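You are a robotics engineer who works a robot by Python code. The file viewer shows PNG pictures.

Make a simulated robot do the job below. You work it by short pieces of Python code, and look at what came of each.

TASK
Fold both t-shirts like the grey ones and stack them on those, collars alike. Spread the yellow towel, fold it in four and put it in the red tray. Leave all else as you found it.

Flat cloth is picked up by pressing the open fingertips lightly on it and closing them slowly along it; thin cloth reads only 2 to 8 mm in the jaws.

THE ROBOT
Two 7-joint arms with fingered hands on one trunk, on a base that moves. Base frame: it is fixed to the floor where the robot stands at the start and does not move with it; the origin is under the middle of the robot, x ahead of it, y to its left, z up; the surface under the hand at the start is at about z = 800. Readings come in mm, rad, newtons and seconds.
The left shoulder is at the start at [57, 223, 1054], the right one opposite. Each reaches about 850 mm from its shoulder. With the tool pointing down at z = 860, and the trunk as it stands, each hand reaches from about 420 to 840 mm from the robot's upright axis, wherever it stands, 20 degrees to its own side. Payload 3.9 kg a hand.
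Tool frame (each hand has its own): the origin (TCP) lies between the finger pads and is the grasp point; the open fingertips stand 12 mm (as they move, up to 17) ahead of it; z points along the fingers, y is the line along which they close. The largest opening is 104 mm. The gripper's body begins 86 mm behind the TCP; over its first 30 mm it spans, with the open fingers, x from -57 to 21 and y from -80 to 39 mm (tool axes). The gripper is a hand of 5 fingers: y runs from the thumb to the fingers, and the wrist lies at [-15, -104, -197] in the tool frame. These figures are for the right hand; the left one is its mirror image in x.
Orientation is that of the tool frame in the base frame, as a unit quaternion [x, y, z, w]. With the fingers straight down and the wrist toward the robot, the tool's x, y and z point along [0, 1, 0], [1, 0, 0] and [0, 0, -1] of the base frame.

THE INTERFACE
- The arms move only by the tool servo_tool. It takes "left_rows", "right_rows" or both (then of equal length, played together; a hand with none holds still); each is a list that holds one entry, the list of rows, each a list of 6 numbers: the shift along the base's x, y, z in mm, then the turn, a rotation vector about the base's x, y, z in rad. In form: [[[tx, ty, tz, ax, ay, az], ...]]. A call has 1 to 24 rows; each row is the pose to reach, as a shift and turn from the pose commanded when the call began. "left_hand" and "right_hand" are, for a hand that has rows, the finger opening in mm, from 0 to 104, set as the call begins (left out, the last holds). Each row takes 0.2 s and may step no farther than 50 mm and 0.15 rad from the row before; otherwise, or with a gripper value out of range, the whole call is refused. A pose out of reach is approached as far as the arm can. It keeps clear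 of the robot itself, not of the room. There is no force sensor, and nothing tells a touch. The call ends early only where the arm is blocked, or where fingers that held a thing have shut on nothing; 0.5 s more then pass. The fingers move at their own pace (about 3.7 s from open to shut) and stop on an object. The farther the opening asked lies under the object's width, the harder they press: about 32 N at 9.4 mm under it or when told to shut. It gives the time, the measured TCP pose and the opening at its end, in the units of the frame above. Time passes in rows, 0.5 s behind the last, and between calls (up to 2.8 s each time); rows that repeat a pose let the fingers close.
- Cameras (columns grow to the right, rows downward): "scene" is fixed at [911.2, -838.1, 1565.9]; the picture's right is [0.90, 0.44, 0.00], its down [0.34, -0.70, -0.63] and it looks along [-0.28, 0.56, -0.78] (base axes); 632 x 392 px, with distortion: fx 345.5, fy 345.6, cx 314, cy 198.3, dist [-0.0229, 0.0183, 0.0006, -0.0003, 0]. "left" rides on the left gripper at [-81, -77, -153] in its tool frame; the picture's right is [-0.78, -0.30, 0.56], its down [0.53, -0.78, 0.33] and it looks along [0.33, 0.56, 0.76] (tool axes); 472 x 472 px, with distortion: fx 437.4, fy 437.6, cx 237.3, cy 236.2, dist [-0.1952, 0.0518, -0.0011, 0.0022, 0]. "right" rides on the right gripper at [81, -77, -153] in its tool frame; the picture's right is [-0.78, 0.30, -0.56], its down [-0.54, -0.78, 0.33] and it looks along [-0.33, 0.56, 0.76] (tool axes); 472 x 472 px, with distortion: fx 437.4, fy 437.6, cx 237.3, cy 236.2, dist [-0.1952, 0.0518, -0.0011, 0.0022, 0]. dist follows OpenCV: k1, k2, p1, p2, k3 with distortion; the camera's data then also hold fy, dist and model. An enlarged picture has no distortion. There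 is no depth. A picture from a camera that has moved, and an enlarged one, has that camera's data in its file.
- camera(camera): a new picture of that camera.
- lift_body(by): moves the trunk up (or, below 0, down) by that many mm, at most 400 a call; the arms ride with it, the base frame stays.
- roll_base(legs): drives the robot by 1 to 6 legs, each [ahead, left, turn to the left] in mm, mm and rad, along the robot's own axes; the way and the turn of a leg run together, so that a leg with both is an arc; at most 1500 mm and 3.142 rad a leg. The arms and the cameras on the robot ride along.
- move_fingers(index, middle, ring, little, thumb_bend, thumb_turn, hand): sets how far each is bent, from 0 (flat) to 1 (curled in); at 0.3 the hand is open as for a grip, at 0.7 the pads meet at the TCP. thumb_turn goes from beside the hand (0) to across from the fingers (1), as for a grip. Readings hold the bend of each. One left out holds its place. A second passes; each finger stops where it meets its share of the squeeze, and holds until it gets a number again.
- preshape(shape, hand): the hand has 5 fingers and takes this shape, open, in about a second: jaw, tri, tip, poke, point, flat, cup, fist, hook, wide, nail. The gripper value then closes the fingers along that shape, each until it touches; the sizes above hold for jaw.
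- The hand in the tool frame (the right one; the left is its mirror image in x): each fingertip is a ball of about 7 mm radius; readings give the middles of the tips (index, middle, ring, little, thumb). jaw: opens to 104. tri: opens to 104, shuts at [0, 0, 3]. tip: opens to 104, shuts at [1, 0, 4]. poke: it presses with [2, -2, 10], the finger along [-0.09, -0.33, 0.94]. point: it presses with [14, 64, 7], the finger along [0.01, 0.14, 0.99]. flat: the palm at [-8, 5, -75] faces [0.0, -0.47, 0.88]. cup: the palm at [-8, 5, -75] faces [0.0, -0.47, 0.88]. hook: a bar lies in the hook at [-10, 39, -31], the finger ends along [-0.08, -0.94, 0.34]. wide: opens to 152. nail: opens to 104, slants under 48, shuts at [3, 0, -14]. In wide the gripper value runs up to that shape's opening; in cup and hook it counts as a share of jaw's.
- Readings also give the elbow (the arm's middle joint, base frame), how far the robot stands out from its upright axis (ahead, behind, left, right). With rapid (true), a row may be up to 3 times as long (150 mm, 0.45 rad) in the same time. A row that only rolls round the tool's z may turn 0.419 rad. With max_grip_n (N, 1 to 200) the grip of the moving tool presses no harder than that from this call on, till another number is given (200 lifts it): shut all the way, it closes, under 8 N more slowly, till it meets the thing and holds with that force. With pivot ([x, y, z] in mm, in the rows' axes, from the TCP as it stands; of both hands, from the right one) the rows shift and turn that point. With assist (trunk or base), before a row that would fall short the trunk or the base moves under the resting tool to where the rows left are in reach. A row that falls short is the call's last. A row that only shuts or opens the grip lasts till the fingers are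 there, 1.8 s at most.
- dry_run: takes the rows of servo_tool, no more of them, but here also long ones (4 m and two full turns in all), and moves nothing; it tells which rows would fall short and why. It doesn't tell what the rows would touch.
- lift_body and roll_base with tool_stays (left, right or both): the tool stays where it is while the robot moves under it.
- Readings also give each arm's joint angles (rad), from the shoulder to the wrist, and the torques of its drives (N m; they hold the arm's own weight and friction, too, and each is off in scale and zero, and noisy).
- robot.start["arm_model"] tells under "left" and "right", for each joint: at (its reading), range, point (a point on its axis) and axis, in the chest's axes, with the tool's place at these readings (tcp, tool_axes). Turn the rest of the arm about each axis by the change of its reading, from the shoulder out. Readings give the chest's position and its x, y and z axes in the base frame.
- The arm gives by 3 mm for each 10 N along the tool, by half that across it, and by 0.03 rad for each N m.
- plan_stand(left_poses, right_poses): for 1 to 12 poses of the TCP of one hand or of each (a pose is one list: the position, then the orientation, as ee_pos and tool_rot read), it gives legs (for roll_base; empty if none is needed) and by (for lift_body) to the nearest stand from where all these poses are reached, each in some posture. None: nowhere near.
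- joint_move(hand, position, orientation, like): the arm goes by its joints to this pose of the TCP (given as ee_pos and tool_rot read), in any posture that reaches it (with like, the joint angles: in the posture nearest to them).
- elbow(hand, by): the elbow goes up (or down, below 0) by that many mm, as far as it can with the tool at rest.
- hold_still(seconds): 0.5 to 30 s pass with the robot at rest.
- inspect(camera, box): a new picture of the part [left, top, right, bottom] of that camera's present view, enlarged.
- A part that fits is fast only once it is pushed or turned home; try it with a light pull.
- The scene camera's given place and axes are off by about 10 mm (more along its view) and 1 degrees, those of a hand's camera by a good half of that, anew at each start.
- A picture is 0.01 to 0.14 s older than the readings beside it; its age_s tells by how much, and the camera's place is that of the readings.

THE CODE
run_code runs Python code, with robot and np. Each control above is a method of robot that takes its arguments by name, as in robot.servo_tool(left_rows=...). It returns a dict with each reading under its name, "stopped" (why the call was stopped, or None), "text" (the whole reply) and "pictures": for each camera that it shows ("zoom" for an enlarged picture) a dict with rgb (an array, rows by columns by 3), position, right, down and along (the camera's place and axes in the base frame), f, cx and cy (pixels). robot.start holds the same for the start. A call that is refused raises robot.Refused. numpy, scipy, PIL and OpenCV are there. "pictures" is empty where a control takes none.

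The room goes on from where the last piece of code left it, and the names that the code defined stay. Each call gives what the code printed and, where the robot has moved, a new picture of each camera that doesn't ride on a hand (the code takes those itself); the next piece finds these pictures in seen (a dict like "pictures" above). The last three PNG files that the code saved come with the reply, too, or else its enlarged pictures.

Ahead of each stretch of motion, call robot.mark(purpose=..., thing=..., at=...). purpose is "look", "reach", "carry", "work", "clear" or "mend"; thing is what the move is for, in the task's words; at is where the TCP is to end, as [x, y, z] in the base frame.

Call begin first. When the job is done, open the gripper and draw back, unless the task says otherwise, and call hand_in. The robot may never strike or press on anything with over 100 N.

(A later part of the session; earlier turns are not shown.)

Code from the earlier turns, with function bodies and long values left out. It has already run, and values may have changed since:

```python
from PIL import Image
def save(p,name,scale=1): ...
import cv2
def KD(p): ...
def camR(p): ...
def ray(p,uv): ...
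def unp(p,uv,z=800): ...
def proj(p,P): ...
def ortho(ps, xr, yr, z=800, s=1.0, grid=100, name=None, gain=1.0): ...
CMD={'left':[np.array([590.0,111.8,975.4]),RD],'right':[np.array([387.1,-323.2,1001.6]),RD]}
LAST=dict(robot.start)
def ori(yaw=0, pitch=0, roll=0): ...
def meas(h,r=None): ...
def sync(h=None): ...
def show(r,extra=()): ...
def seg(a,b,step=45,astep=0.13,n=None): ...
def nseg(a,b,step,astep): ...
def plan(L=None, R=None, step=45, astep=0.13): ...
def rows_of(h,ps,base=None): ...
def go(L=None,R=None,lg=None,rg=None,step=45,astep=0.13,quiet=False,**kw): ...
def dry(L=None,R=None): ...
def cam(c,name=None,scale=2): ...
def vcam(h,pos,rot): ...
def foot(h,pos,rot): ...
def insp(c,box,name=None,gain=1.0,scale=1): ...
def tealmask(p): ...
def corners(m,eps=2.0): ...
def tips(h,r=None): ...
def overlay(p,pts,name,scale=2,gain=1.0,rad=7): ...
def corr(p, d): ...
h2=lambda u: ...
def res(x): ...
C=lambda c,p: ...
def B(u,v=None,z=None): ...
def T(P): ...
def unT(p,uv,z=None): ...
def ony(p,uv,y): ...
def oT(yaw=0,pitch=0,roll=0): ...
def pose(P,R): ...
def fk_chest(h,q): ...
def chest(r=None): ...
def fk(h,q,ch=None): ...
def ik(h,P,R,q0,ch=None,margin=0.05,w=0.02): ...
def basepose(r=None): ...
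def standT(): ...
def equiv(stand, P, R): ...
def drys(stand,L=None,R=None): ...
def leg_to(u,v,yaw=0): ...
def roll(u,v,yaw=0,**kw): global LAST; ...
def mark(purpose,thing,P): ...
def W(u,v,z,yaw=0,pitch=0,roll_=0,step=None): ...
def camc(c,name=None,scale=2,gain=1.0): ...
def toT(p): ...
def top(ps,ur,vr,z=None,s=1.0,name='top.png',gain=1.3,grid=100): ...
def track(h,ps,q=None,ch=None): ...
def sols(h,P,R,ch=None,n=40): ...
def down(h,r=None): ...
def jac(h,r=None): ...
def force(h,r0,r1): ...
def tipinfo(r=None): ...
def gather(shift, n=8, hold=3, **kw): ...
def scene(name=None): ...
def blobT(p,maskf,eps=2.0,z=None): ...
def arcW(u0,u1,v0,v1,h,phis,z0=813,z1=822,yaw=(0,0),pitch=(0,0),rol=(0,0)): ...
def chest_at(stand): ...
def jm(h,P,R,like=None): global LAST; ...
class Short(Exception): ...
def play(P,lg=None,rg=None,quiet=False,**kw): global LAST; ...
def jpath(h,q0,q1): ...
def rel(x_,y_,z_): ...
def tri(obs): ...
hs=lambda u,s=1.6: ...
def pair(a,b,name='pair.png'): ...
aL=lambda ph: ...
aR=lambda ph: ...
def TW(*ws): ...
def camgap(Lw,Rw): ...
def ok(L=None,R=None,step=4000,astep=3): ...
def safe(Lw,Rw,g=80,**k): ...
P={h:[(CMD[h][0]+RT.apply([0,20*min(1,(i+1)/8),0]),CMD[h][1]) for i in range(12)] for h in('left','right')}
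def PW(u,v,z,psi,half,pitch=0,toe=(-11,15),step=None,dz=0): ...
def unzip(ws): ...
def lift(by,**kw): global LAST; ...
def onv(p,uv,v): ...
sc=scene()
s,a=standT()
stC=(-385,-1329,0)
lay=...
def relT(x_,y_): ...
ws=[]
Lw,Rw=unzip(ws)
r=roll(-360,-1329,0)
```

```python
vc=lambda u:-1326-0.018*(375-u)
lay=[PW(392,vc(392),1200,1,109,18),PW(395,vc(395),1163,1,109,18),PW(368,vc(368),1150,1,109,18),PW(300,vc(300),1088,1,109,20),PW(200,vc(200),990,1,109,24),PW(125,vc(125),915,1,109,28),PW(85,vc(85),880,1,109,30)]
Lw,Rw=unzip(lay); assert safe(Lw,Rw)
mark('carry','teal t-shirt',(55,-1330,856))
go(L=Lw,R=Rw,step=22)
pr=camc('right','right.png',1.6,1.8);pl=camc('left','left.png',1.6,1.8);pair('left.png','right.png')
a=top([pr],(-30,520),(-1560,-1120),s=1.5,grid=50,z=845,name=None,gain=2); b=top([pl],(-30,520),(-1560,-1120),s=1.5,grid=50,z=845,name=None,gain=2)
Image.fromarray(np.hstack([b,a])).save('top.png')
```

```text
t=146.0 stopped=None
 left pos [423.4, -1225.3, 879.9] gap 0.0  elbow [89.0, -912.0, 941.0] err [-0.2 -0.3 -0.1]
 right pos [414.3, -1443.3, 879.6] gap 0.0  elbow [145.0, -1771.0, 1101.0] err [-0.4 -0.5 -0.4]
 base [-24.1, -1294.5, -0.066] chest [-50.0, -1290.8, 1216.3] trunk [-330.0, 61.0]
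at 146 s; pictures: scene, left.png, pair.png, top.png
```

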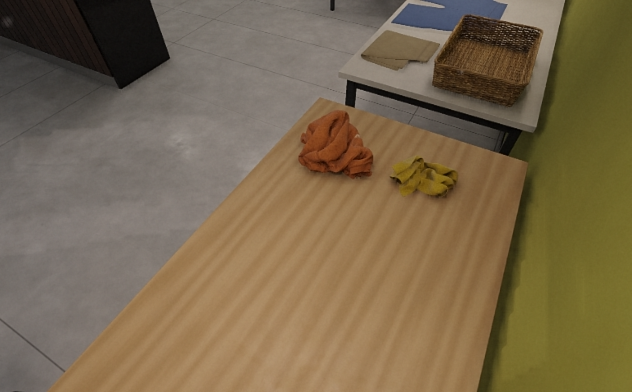

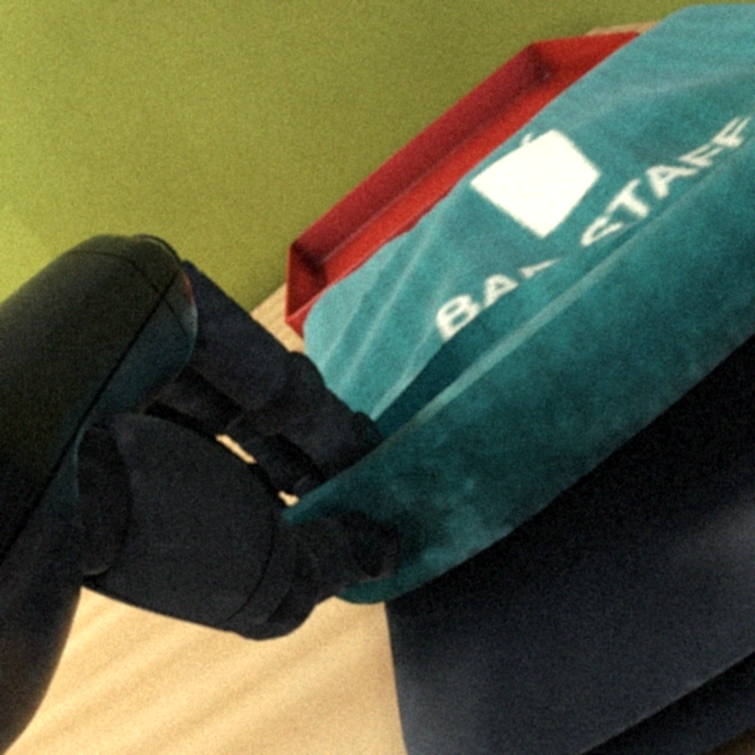

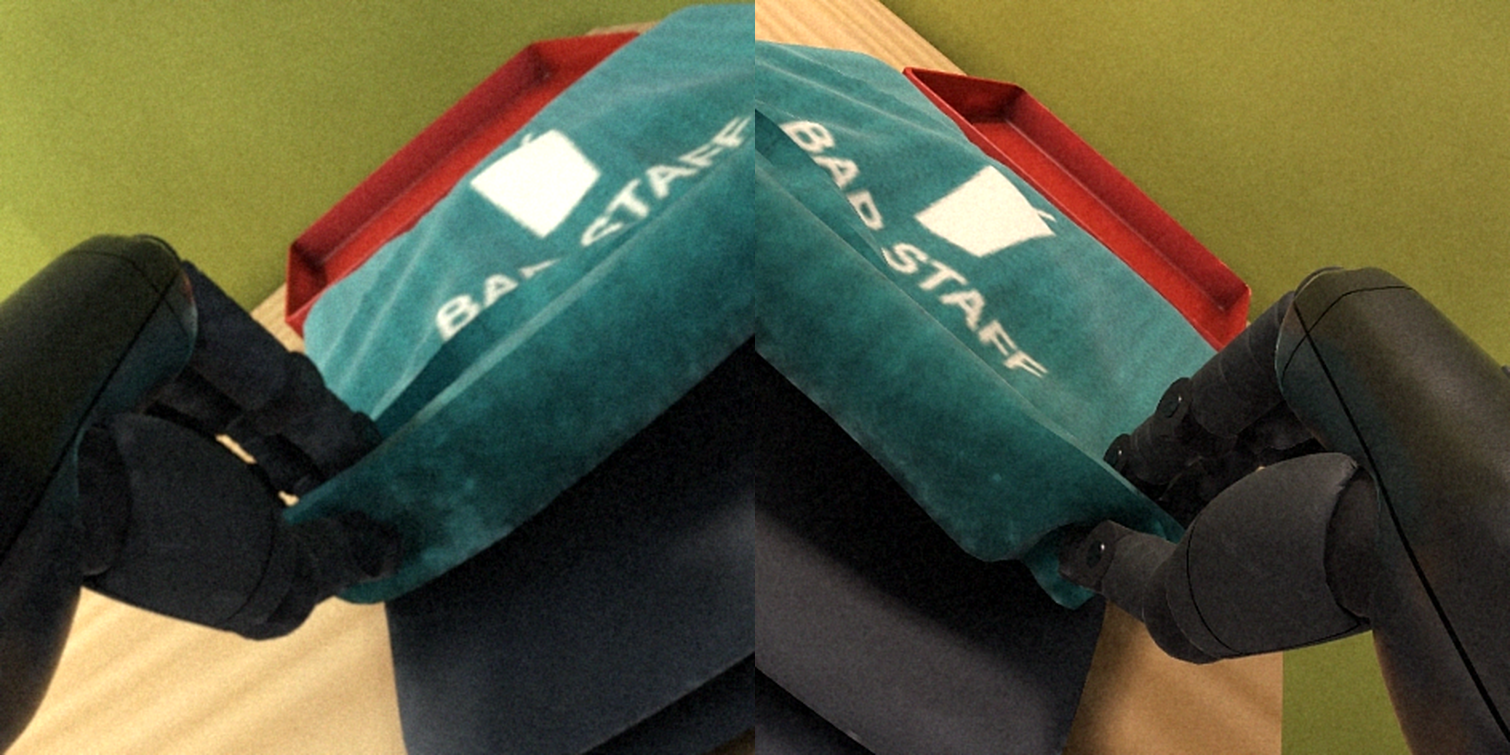

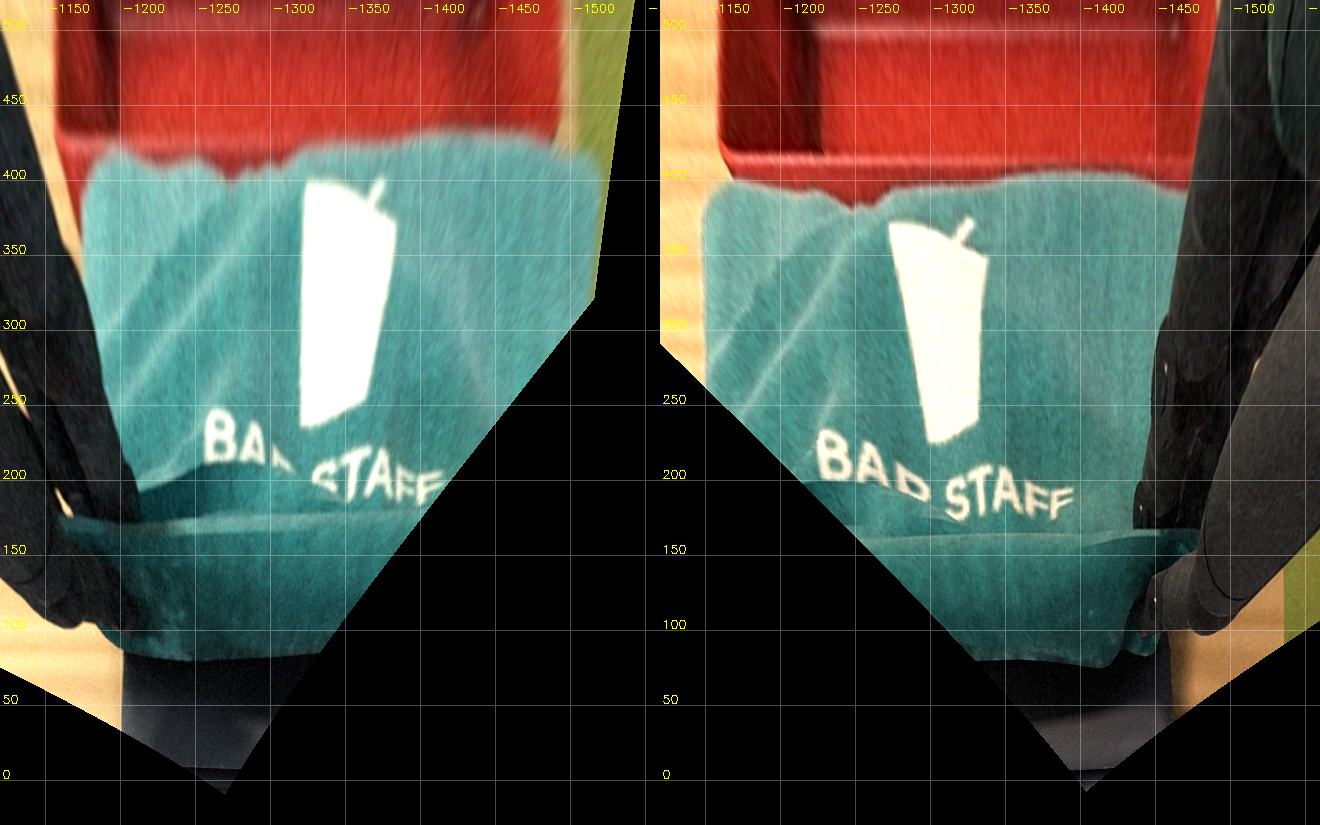

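```python
for n,a,b in[('cupTL',(472,178),(230,166)),('cupTR',(555,129),(300,234)),('cupBL',(542,237),(161,216)),('cupBR',(599,174),(226,255)),('B top',(437,309),(50,121)),('straw',(540,134),(290,210))]:
    print(n,tri([(pl,hs(a)),(pr,hs(b))]))
tipinfo()
```

```text
cupTL (array([  232.8, -1310.7,   886.7]), [2.3, 2.3])
cupTR (array([  241.5, -1354.9,   879.6]), [0.7, 0.7])
cupBL (array([  183.9, -1313.6,   865.1]), [1.0, 1.0])
cupBR (array([  183.1, -1345.3,   871.2]), [0.8, 0.8])
B top (array([  155.1, -1266.1,   878.5]), [2.4, 2.4])
straw (array([  232.5, -1345.8,   886.3]), [0.9, 0.9])
left tcp [   82.9 -1222.5   879.9] tips z [870.9 869.6 872.5 885.3 863.2] bend [0.68, 0.7, 0.71, 0.72, 0.67, 1.0] gap 0.0 tq [8.16, 2.77, 4.27, 4.6, -0.79, 0.56, -0.06]
right tcp [   86.5 -1440.7   879.6] tips z [871.3 869.2 872.1 883.5 863.2] bend [0.66, 0.71, 0.72, 0.72, 0.68, 0.99] gap 0.0 tq [10.58, 1.96, 5.01, 2.5, -0.76, -0.53, -0.1]
at 146 s; pictures: none, as the robot has not moved
```

```python
Lw,Rw=unzip([PW(55,vc(55),872,1,109,-8)]); assert safe(Lw,Rw)
go(L=Lw,R=Rw,step=10,astep=0.1)
pr=camc('right','right.png',1.6,1.8);pl=camc('left','left.png',1.6,1.8);pair('left.png','right.png')
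a=top([pr],(-30,520),(-1560,-1120),s=1.5,grid=50,z=850,name=None,gain=2); b=top([pl],(-30,520),(-1560,-1120),s=1.5,grid=50,z=850,name=None,gain=2)
Image.fromarray(np.hstack([b,a])).save('top.png')
```

```text
t=147.8 stopped=None
 left pos [394.1, -1224.0, 872.3] gap 0.0  elbow [178.0, -954.0, 963.0] err [ 0.4 -0.2  0.3]
 right pos [385.4, -1441.4, 872.0] gap 0.0  elbow [205.0, -1744.0, 1167.0] err [0.7 0.2 0. ]
 base [-24.1, -1294.5, -0.066] chest [-48.4, -1291.0, 1216.1] trunk [-330.0, 61.0]
at 148 s; pictures: scene, left.png, pair.png, top.png
```

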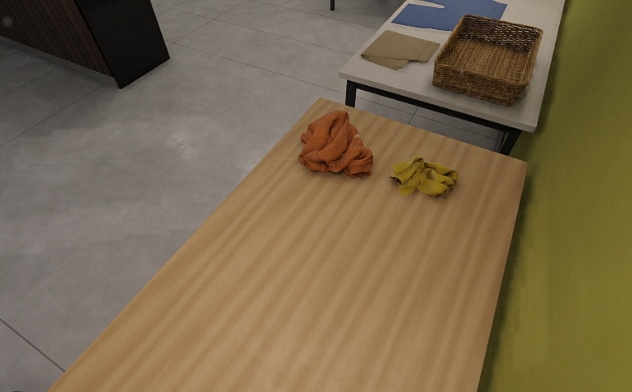

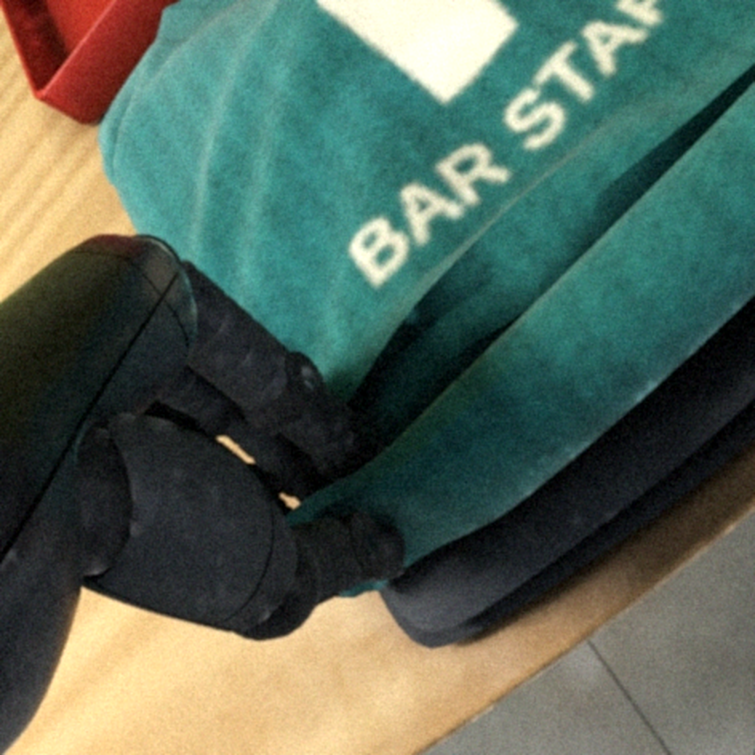

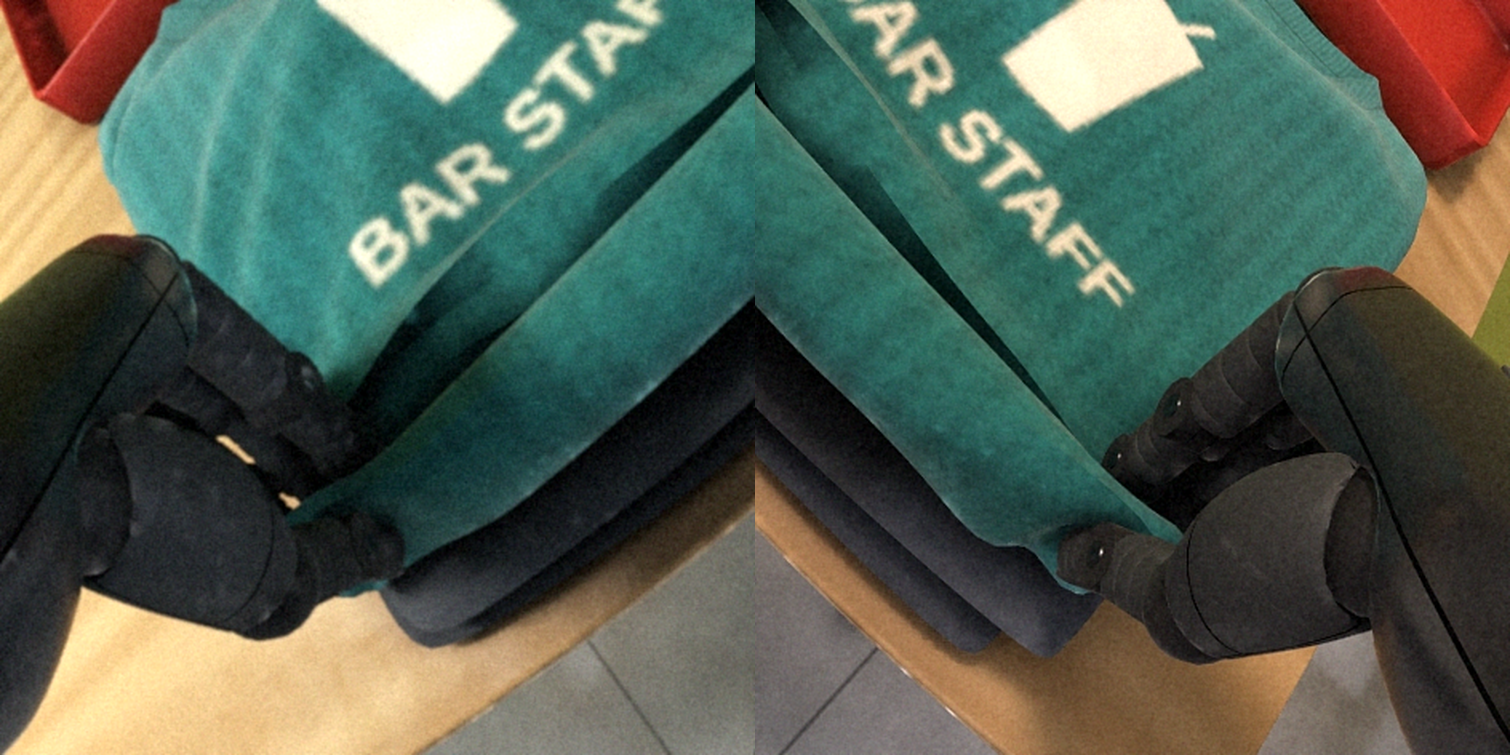

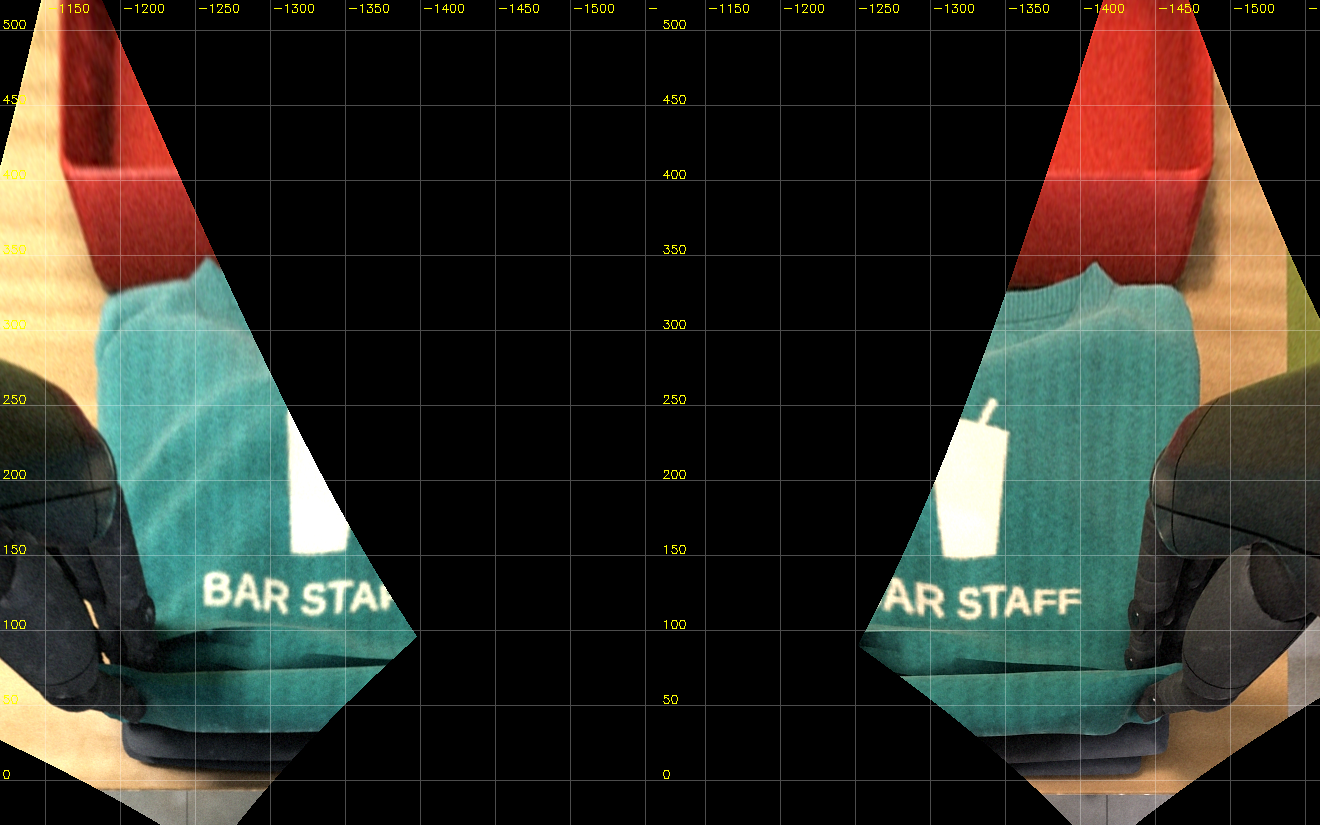

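```python
Lw,Rw=unzip([PW(53,vc(53),857,1,109,35)]); 
Lc,Rc=unzip([PW(52,vc(53),864,1,109,33),PW(25,vc(53),868,1,109,25),PW(-30,vc(53),880,1,109,12),PW(-20,vc(53),1010,1,125,0,step=40)])
assert safe(Lw+Lc,Rw+Rc)
go(L=Lw,R=Rw,step=10,astep=0.12,quiet=True)
mark('clear','teal t-shirt',(-20,-1330,1010))
P=plan(Lc[:1],Rc[:1],step=2); play(P,lg=34,rg=34,quiet=True)
go(L=Lc[1:],R=Rc[1:],step=14)
pr=camc('right','right.png',1.6,1.8);pl=camc('left','left.png',1.6,1.8);pair('left.png','right.png')
a=top([pr],(-30,520),(-1560,-1120),s=1.5,grid=50,z=850,name=None,gain=2); b=top([pl],(-30,520),(-1560,-1120),s=1.5,grid=50,z=850,name=None,gain=2)
Image.fromarray(np.hstack([b,a])).save('top.png')
```

```text
left hand would fall short: row 6, 7, 8 (row 6: joint 4 at its end (1 is at the shoulder); short by 17.0 mm and 0.017 rad; another posture of the arm reaches the last pose; with assist the robot looks for a place from which the rows are in reach) | right hand would fall short: row 6, 7, 8 (row 6: joint 4 at its end (1 is at the shoulder); short by 21.0 mm and 0.035 rad; another posture of the arm reaches the last pose; with assist the robot looks for a place from which the rows are in reach)
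Traceback (most recent call last):
  File "code57", line 4, in <module>
    assert safe(Lw+Lc,Rw+Rc)
           ~~~~^^^^^^^^^^^^^
AssertionError
at 148 s; pictures: scene
```

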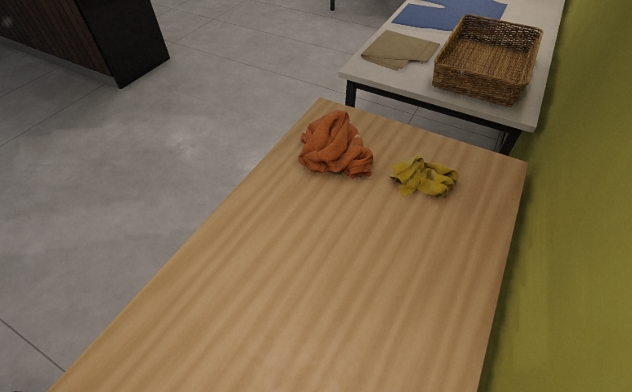

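```python
Lc,Rc=unzip([PW(52,vc(53),864,1,109,33),PW(25,vc(53),868,1,109,25),PW(-20,vc(53),880,1,109,12),PW(0,vc(53),920,1,130,0,step=30),PW(50,vc(53),1010,1,150,0,toe=(-15,15),step=40)])
assert safe(Lw+Lc,Rw+Rc)
go(L=Lw,R=Rw,step=10,astep=0.12,quiet=True)
mark('clear','teal t-shirt',(50,-1330,1010))
P=plan(Lc[:1],Rc[:1],step=2); play(P,lg=34,rg=34,quiet=True)
go(L=Lc[1:],R=Rc[1:],step=14)
pr=camc('right','right.png',1.6,1.8);pl=camc('left','left.png',1.6,1.8);pair('left.png','right.png')
a=top([pr],(-30,520),(-1560,-1120),s=1.5,grid=50,z=850,name=None,gain=2); b=top([pl],(-30,520),(-1560,-1120),s=1.5,grid=50,z=850,name=None,gain=2)
Image.fromarray(np.hstack([b,a])).save('top.png')
```

```text
t=154.9 stopped=None
 left pos [389.6, -1182.7, 1010.1] gap 34.6  elbow [214.0, -921.0, 1012.0] err [-0.7 -0.1  0.1]
 right pos [376.8, -1482.0, 1009.4] gap 33.5  elbow [149.0, -1793.0, 1217.0] err [-1.2  0.3 -0.6]
 base [-24.1, -1294.5, -0.066] chest [-49.3, -1291.0, 1215.9] trunk [-330.0, 61.0]
at 155 s; pictures: scene, left.png, pair.png, top.png
```

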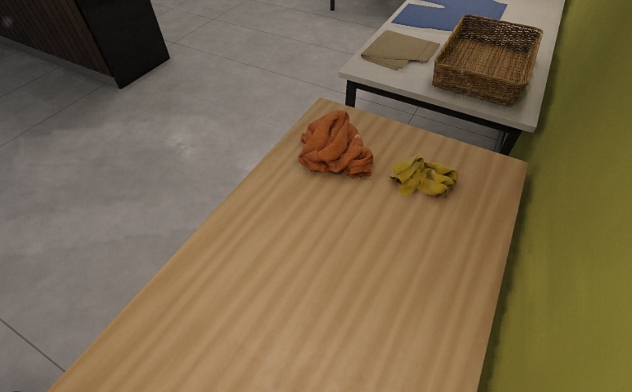

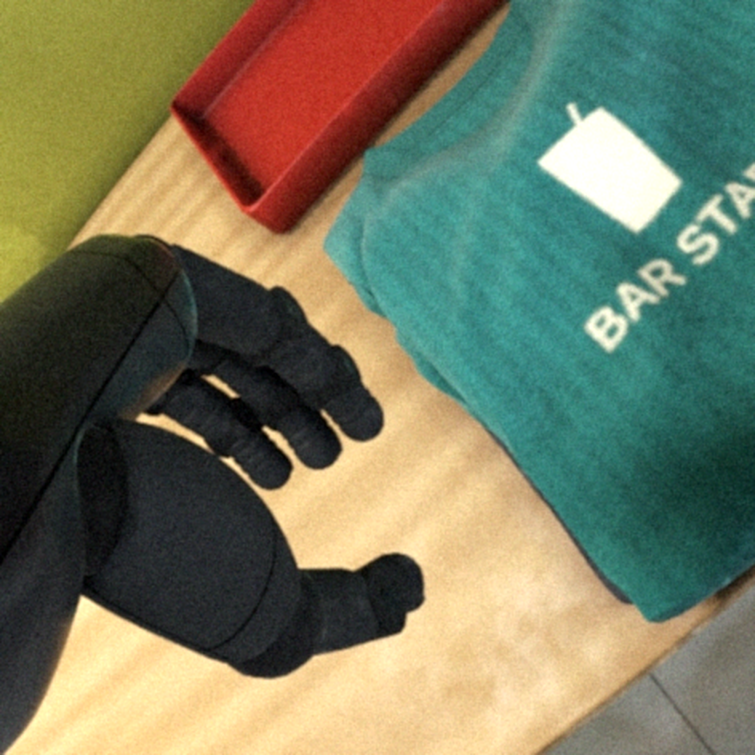

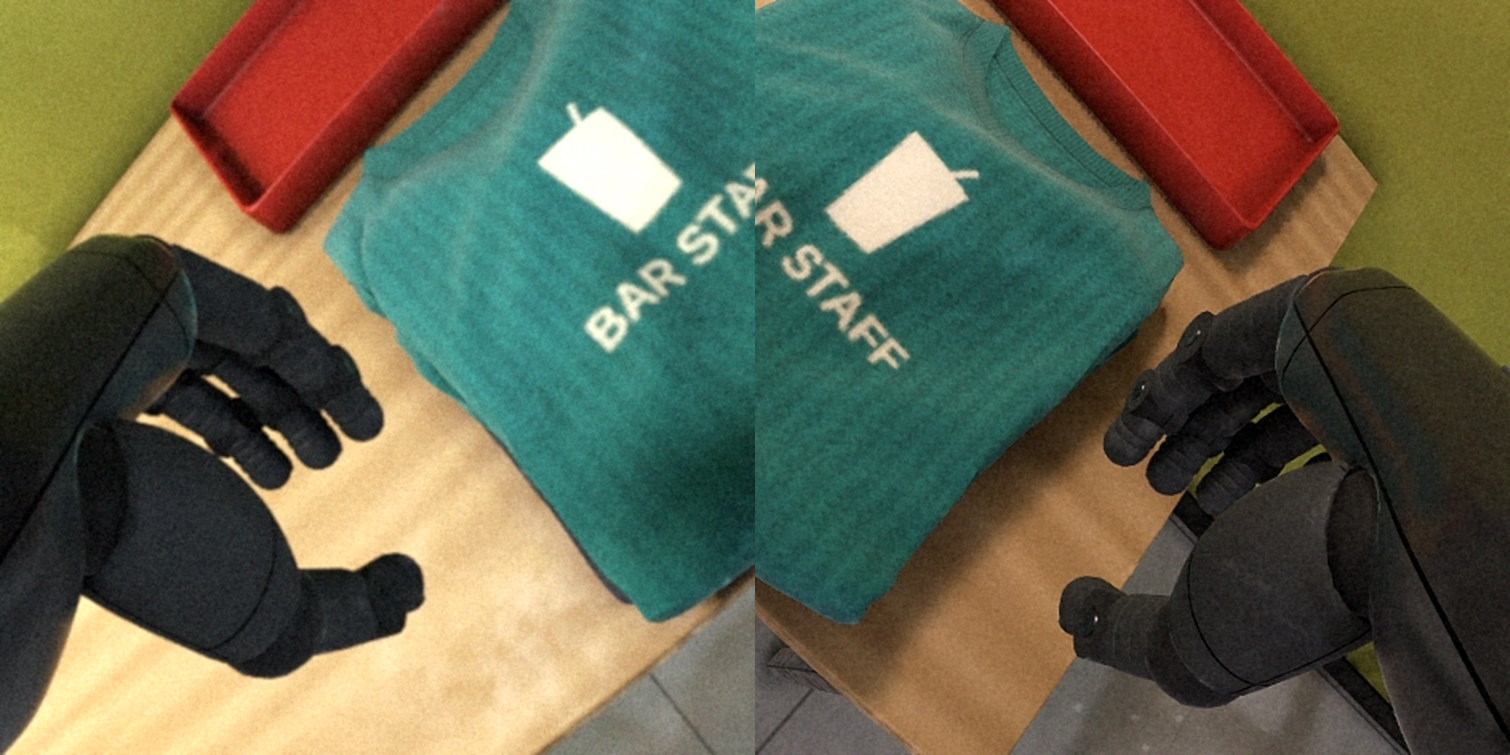

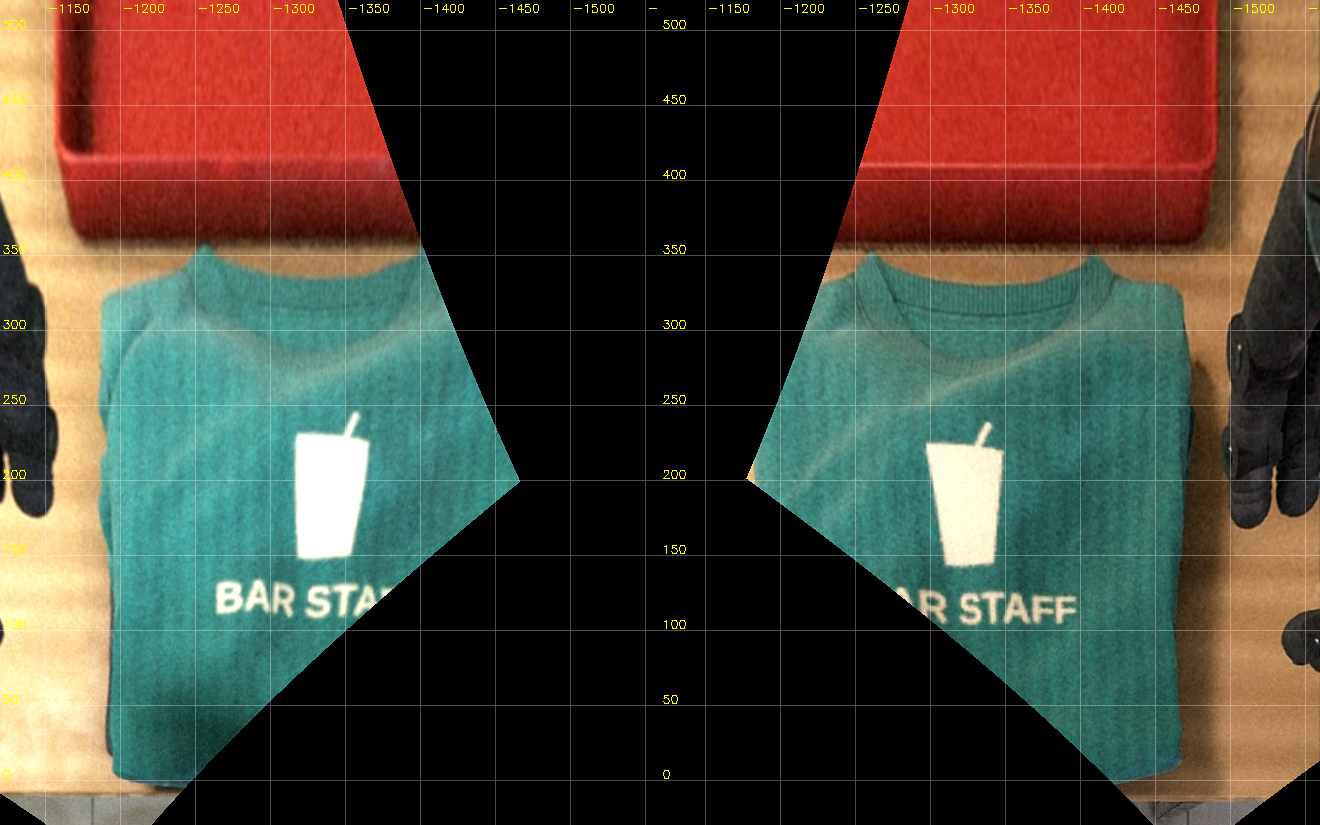

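```python
pT1,pT2=pl,pr
for n,a,b in[('cupTL',(538,162),(162,130)),('cupTR',(602,107),(214,200)),('cupBL',(638,233),(71,210)),('cupBR',(682,181),(112,253)),('collarL',(367,150),(253,25))]:
    print(n,tri([(pl,hs(a)),(pr,hs(b))]))
zo=C('scene',insp('scene',[290,103,385,185],'z1.png',1.5,2))
sc=scene(); top([sc],(-20,780),(-300,250),s=1.5,grid=50,z=815);
```

```text
cupTL (array([  198.8, -1310.4,   883.1]), [1.0, 1.0])
cupTR (array([  199.1, -1355.7,   876.2]), [1.4, 1.4])
cupBL (array([  137.2, -1315.6,   863.5]), [1.2, 1.2])
cupBR (array([  135. , -1346.9,   869.9]), [1.9, 1.9])
collarL (array([  358.4, -1257.6,   847. ]), [0.8, 0.8])
at 155 s; pictures: z1.png, top.png
```

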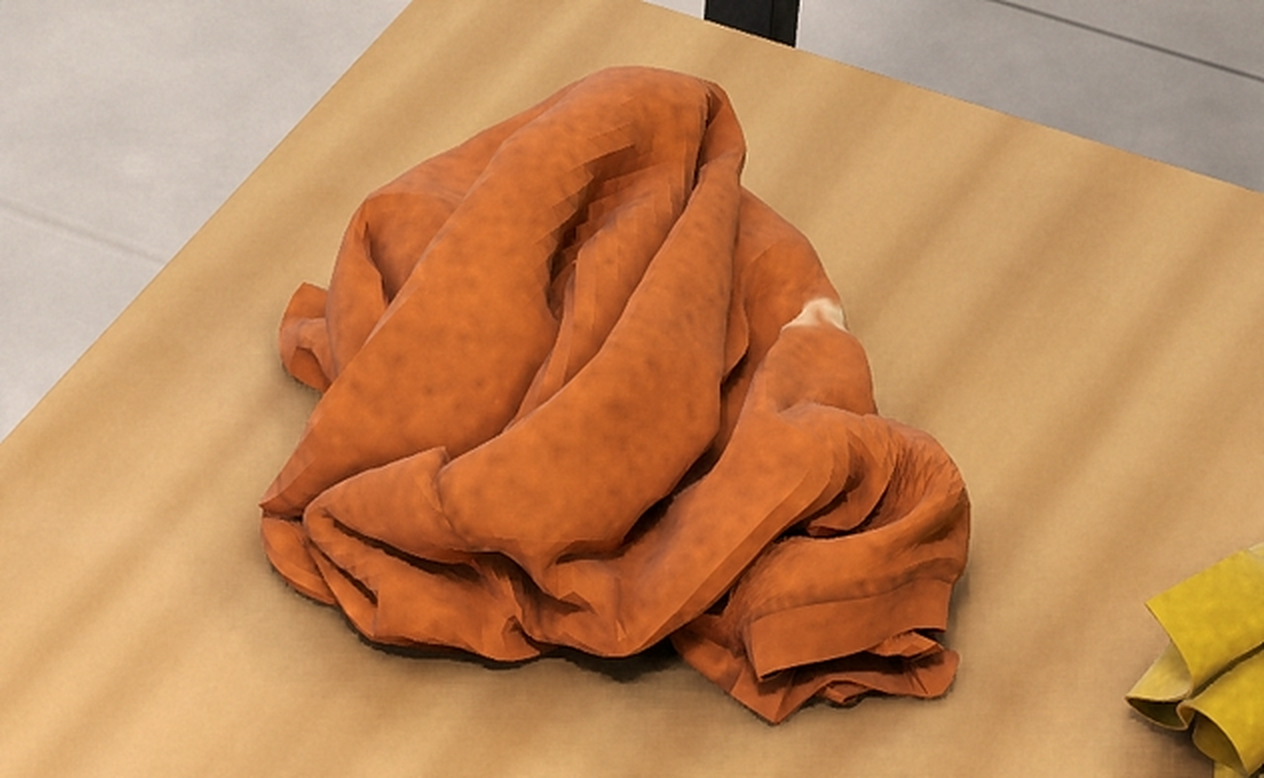

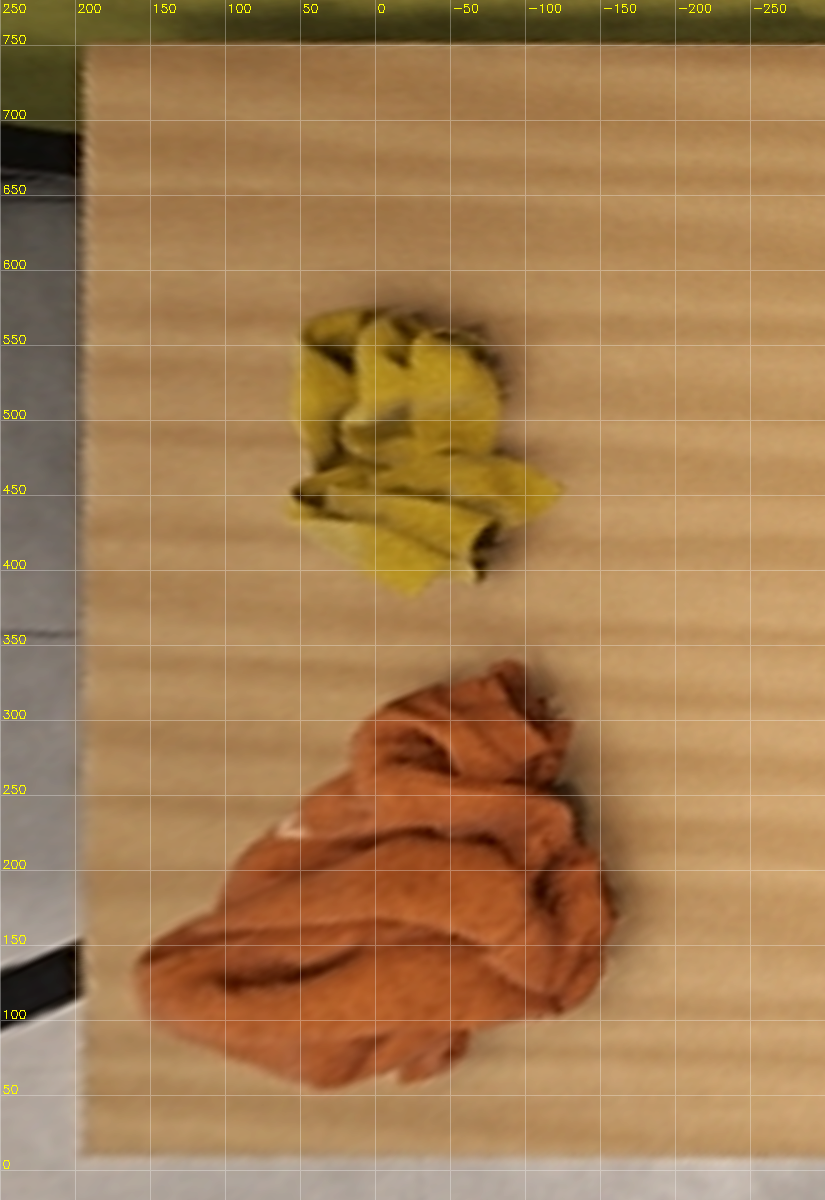

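```python
def sweep(ps,ur,vr,zs,s=0.5,win=9,hp=6):
    H=int((ur[1]-ur[0])*s);Wd=int((vr[1]-vr[0])*s); best=np.full((H,Wd),-1.);bz=np.zeros((H,Wd))
    for z_ in zs:
        ims=[];ms=[]
        for p_ in ps:
            o=ortho(toT(p_),ur,vr,z=z_,s=s,grid=0).astype(np.float32); m=(o.sum(2)>0)
            g=np.log(o.mean(2)+5); g=cv2.GaussianBlur(g,(0,0),0.8)-cv2.GaussianBlur(g,(0,0),hp); ims.append(g); ms.append(m)
        f=lambda a:cv2.GaussianBlur(a,(0,0),win/2)
        n=f(ims[0]*ims[1])/np.sqrt(f(ims[0]**2)*f(ims[1]**2)+1e-12); n[~(ms[0]&ms[1])]=-1
        u=n>best; best[u]=n[u]; bz[u]=z_
    return bz,best
bz,bs=sweep([pT1,pT2],(0,380),(-1480,-1180),np.arange(825,900,2),s=1,win=16,hp=4)
for i in range(10,380,20): print('%4d'%(380-i),' '.join('%4d'%bz[i,j] if bs[i,j]>0.45 else '   .' for j in range(10,300,20)))
```

```text
370    .    .    .  835  835  835  835  835  835  835  835    .    .    .    .
 350    .    .    .    .  849  851  861  849  847  851    .    .    .    .    .
 330    .    .    .    .  871  875  875  863  863  863    .    .    .    .    .
 310    .    .    .    .  879  889  881  891  885  877    .    .    .    .    .
 290    .  839    .    .    .  899  895  899  899    .    .    .    .    .    .
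 270    .    .    .    .    .    .    .    .  855    .    .    .    .    .    .
 250    .    .    .    .    .    .    .    .    .    .    .    .    .    .    .
 230    .    .    .    .    .    .    .    .    .    .  871    .    .    .    .
 210    .    .    .    .    .    .    .    .  877    .    .    .    .    .    .
 190    .    .    .  875    .  879  879    .  875  875    .    .    .    .    .
 170    .    .    .    .    .    .  871  873  875  875    .    .    .    .    .
 150    .    .    .    .    .    .  867  869  871    .    .    .    .    .    .
 130    .    .    .    .    .    .    .    .    .    .    .    .    .    .    .
 110    .    .    .    .    .    .    .    .    .    .    .    .    .    .    .
  90    .    .    .    .    .    .    .    .    .    .    .    .    .    .    .
  70    .    .    .    .    .    .    .    .    .    .    .    .    .    .    .
  50    .    .    .    .    .    .    .    .    .    .    .    .    .    .    .
  30    .    .    .    .    .    .    .    .    .    .    .    .    .    .    .
  10    .    .    .    .    .    .    .    .    .    .    .    .    .    .    .
at 155 s; pictures: none, as the robot has not moved
```

```python
def tiles(c,box,n=2):
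    x0,y0,x1,y1=box; out=[]
    for i in range(n):
        for j in range(n):
            b=[x0+(x1-x0)*i/n-4,y0+(y1-y0)*j/n-4,x0+(x1-x0)*(i+1)/n+4,y0+(y1-y0)*(j+1)/n+4]
            b=[int(np.clip(t,0,471)) for t in b]; out.append(C(c,insp(c,b)))
    return out
tl=tiles('left',[200,0,471,390],3); tr=tiles('right',[0,0,272,390],3)
def sweep2(A,Bs,ur,vr,zs,s=1.5,win=10,hp=5,lo=1.0):
    out=[]
    for z_ in zs:
        ims=[];ms=[]
        for ps in(A,Bs):
            o=ortho([toT(p_) for p_ in ps],ur,vr,z=z_,s=s,grid=0).astype(np.float32); m=cv2.erode((o.sum(2)>0).astype(np.uint8),np.ones((15,15)))>0
            g=np.log(o.mean(2)+5); g=cv2.GaussianBlur(g,(0,0),lo*s)-cv2.GaussianBlur(g,(0,0),hp*s); g=np.clip(g,-0.04,0.04)*m; ims.append(g); ms.append(m)
        f=lambda a:cv2.GaussianBlur(a,(0,0),win*s)
        n=f(ims[0]*ims[1])/np.sqrt(f(ims[0]**2)*f(ims[1]**2)+1e-12); n[~(ms[0]&ms[1])]=-1; out.append(n)
    out=np.array(out); return np.array(zs)[out.argmax(0)],out.max(0)
bz,bs=sweep2(tl,tr,(0,380),(-1480,-1180),np.arange(825,905,2),s=1,win=8,hp=4,lo=1)
for i in range(10,380,20): print('%4d'%(380-i),' '.join('%4d'%bz[i,j] if bs[i,j]>0.35 else '   .' for j in range(10,300,20)))
a=top(tl,(-30,420),(-1520,-1140),s=1.8,grid=50,z=865,name=None,gain=2); b=top(tr,(-30,420),(-1520,-1140),s=1.8,grid=50,z=865,name=None,gain=2)
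Image.fromarray(np.hstack([a,b])).save('top.png')
```

```text
370    .  825  831  839  843  841  835  831  831  831  831    .    .    .    .
 350    .  833  841  855  847  851  851  851  855  853  859    .    .    .    .
 330    .    .  849  867  873  871  867  867  871  871  837  837    .    .    .
 310    .    .  853  849  881  885  885  881  885  885  837  845  825    .    .
 290    .    .  825  825  897  901  897  895  899  899  851  849  825    .    .
 270  833  847  847  849  849    .  863  903  853  855    .  849  847    .    .
 250    .  849  871  869  871    .  859  897  855  855    .  871  841  841    .
 230  835  849  871  889  873    .  863    .  879    .  871  865  839  837    .
 210  833  827  869  871  857  879  881  877  877  827  869  863  837  839  833
 190    .    .  871  827  855  879  877  875  875  873  845  879  859  859    .
 170    .    .  871  873  875  875  871  871  873  847    .  897  857    .    .
 150    .    .    .  873  873  871  867  869  869  841  895  895    .    .    .
 130    .    .    .    .    .  869  867  903  867  865    .    .    .    .    .
 110    .    .    .    .    .    .  897    .  861  895    .    .    .    .    .
  90    .    .    .    .    .    .    .    .    .    .    .    .    .    .    .
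  70    .    .    .    .    .    .    .    .    .    .    .    .    .    .    .
  50    .    .    .    .    .    .    .    .    .    .    .    .    .    .    .
  30    .    .    .    .    .    .    .    .    .    .    .    .    .    .    .
  10    .    .    .    .    .    .    .    .    .    .    .    .    .    .    .
at 155 s; pictures: top.png
```

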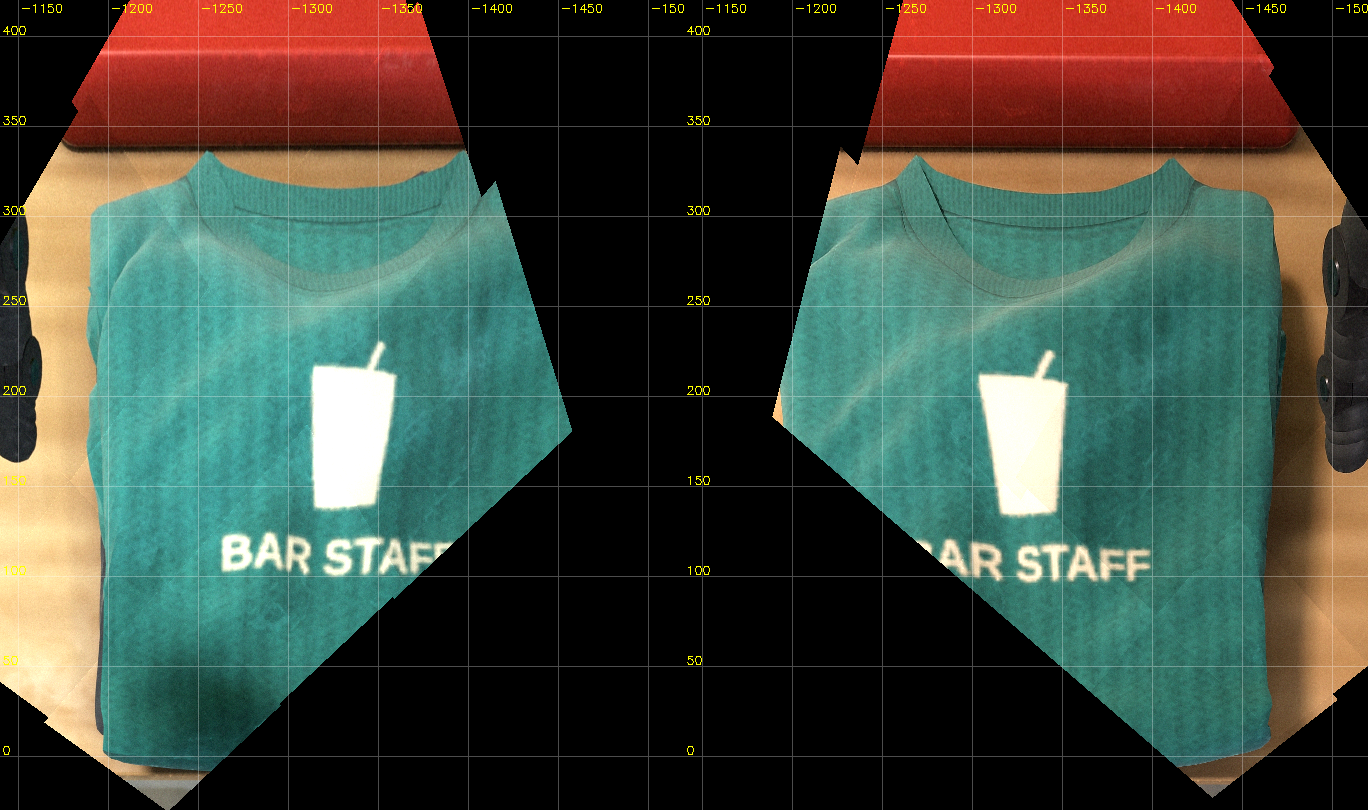

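```python
mark('reach','orange t-shirt',(100,-60,1010))
r=roll(-345,-50,0); assert not r['stopped']
pr=camc('right','right.png',2,1.8);pl=camc('left','left.png',2,1.8)
zo=C('scene',insp('scene',[290,103,385,185],'z1.png',1.5,2))
```

```text
t=161.8 stopped=None
 left pos [478.9, 93.7, 1010.0] gap 34.6  elbow [300.0, 354.0, 1012.0] err [0. 0. 0.]
 right pos [470.1, -206.0, 1009.1] gap 33.5  elbow [246.0, -519.0, 1217.0] err [0. 0. 0.]
 base [67.5, -20.4, -0.06] chest [41.2, -20.1, 1215.9] trunk [-330.0, 61.0]
stand (array([-342.9,  -40.5]), np.float64(-0.09))
at 162 s; pictures: scene, right.png, left.png, z1.png
```

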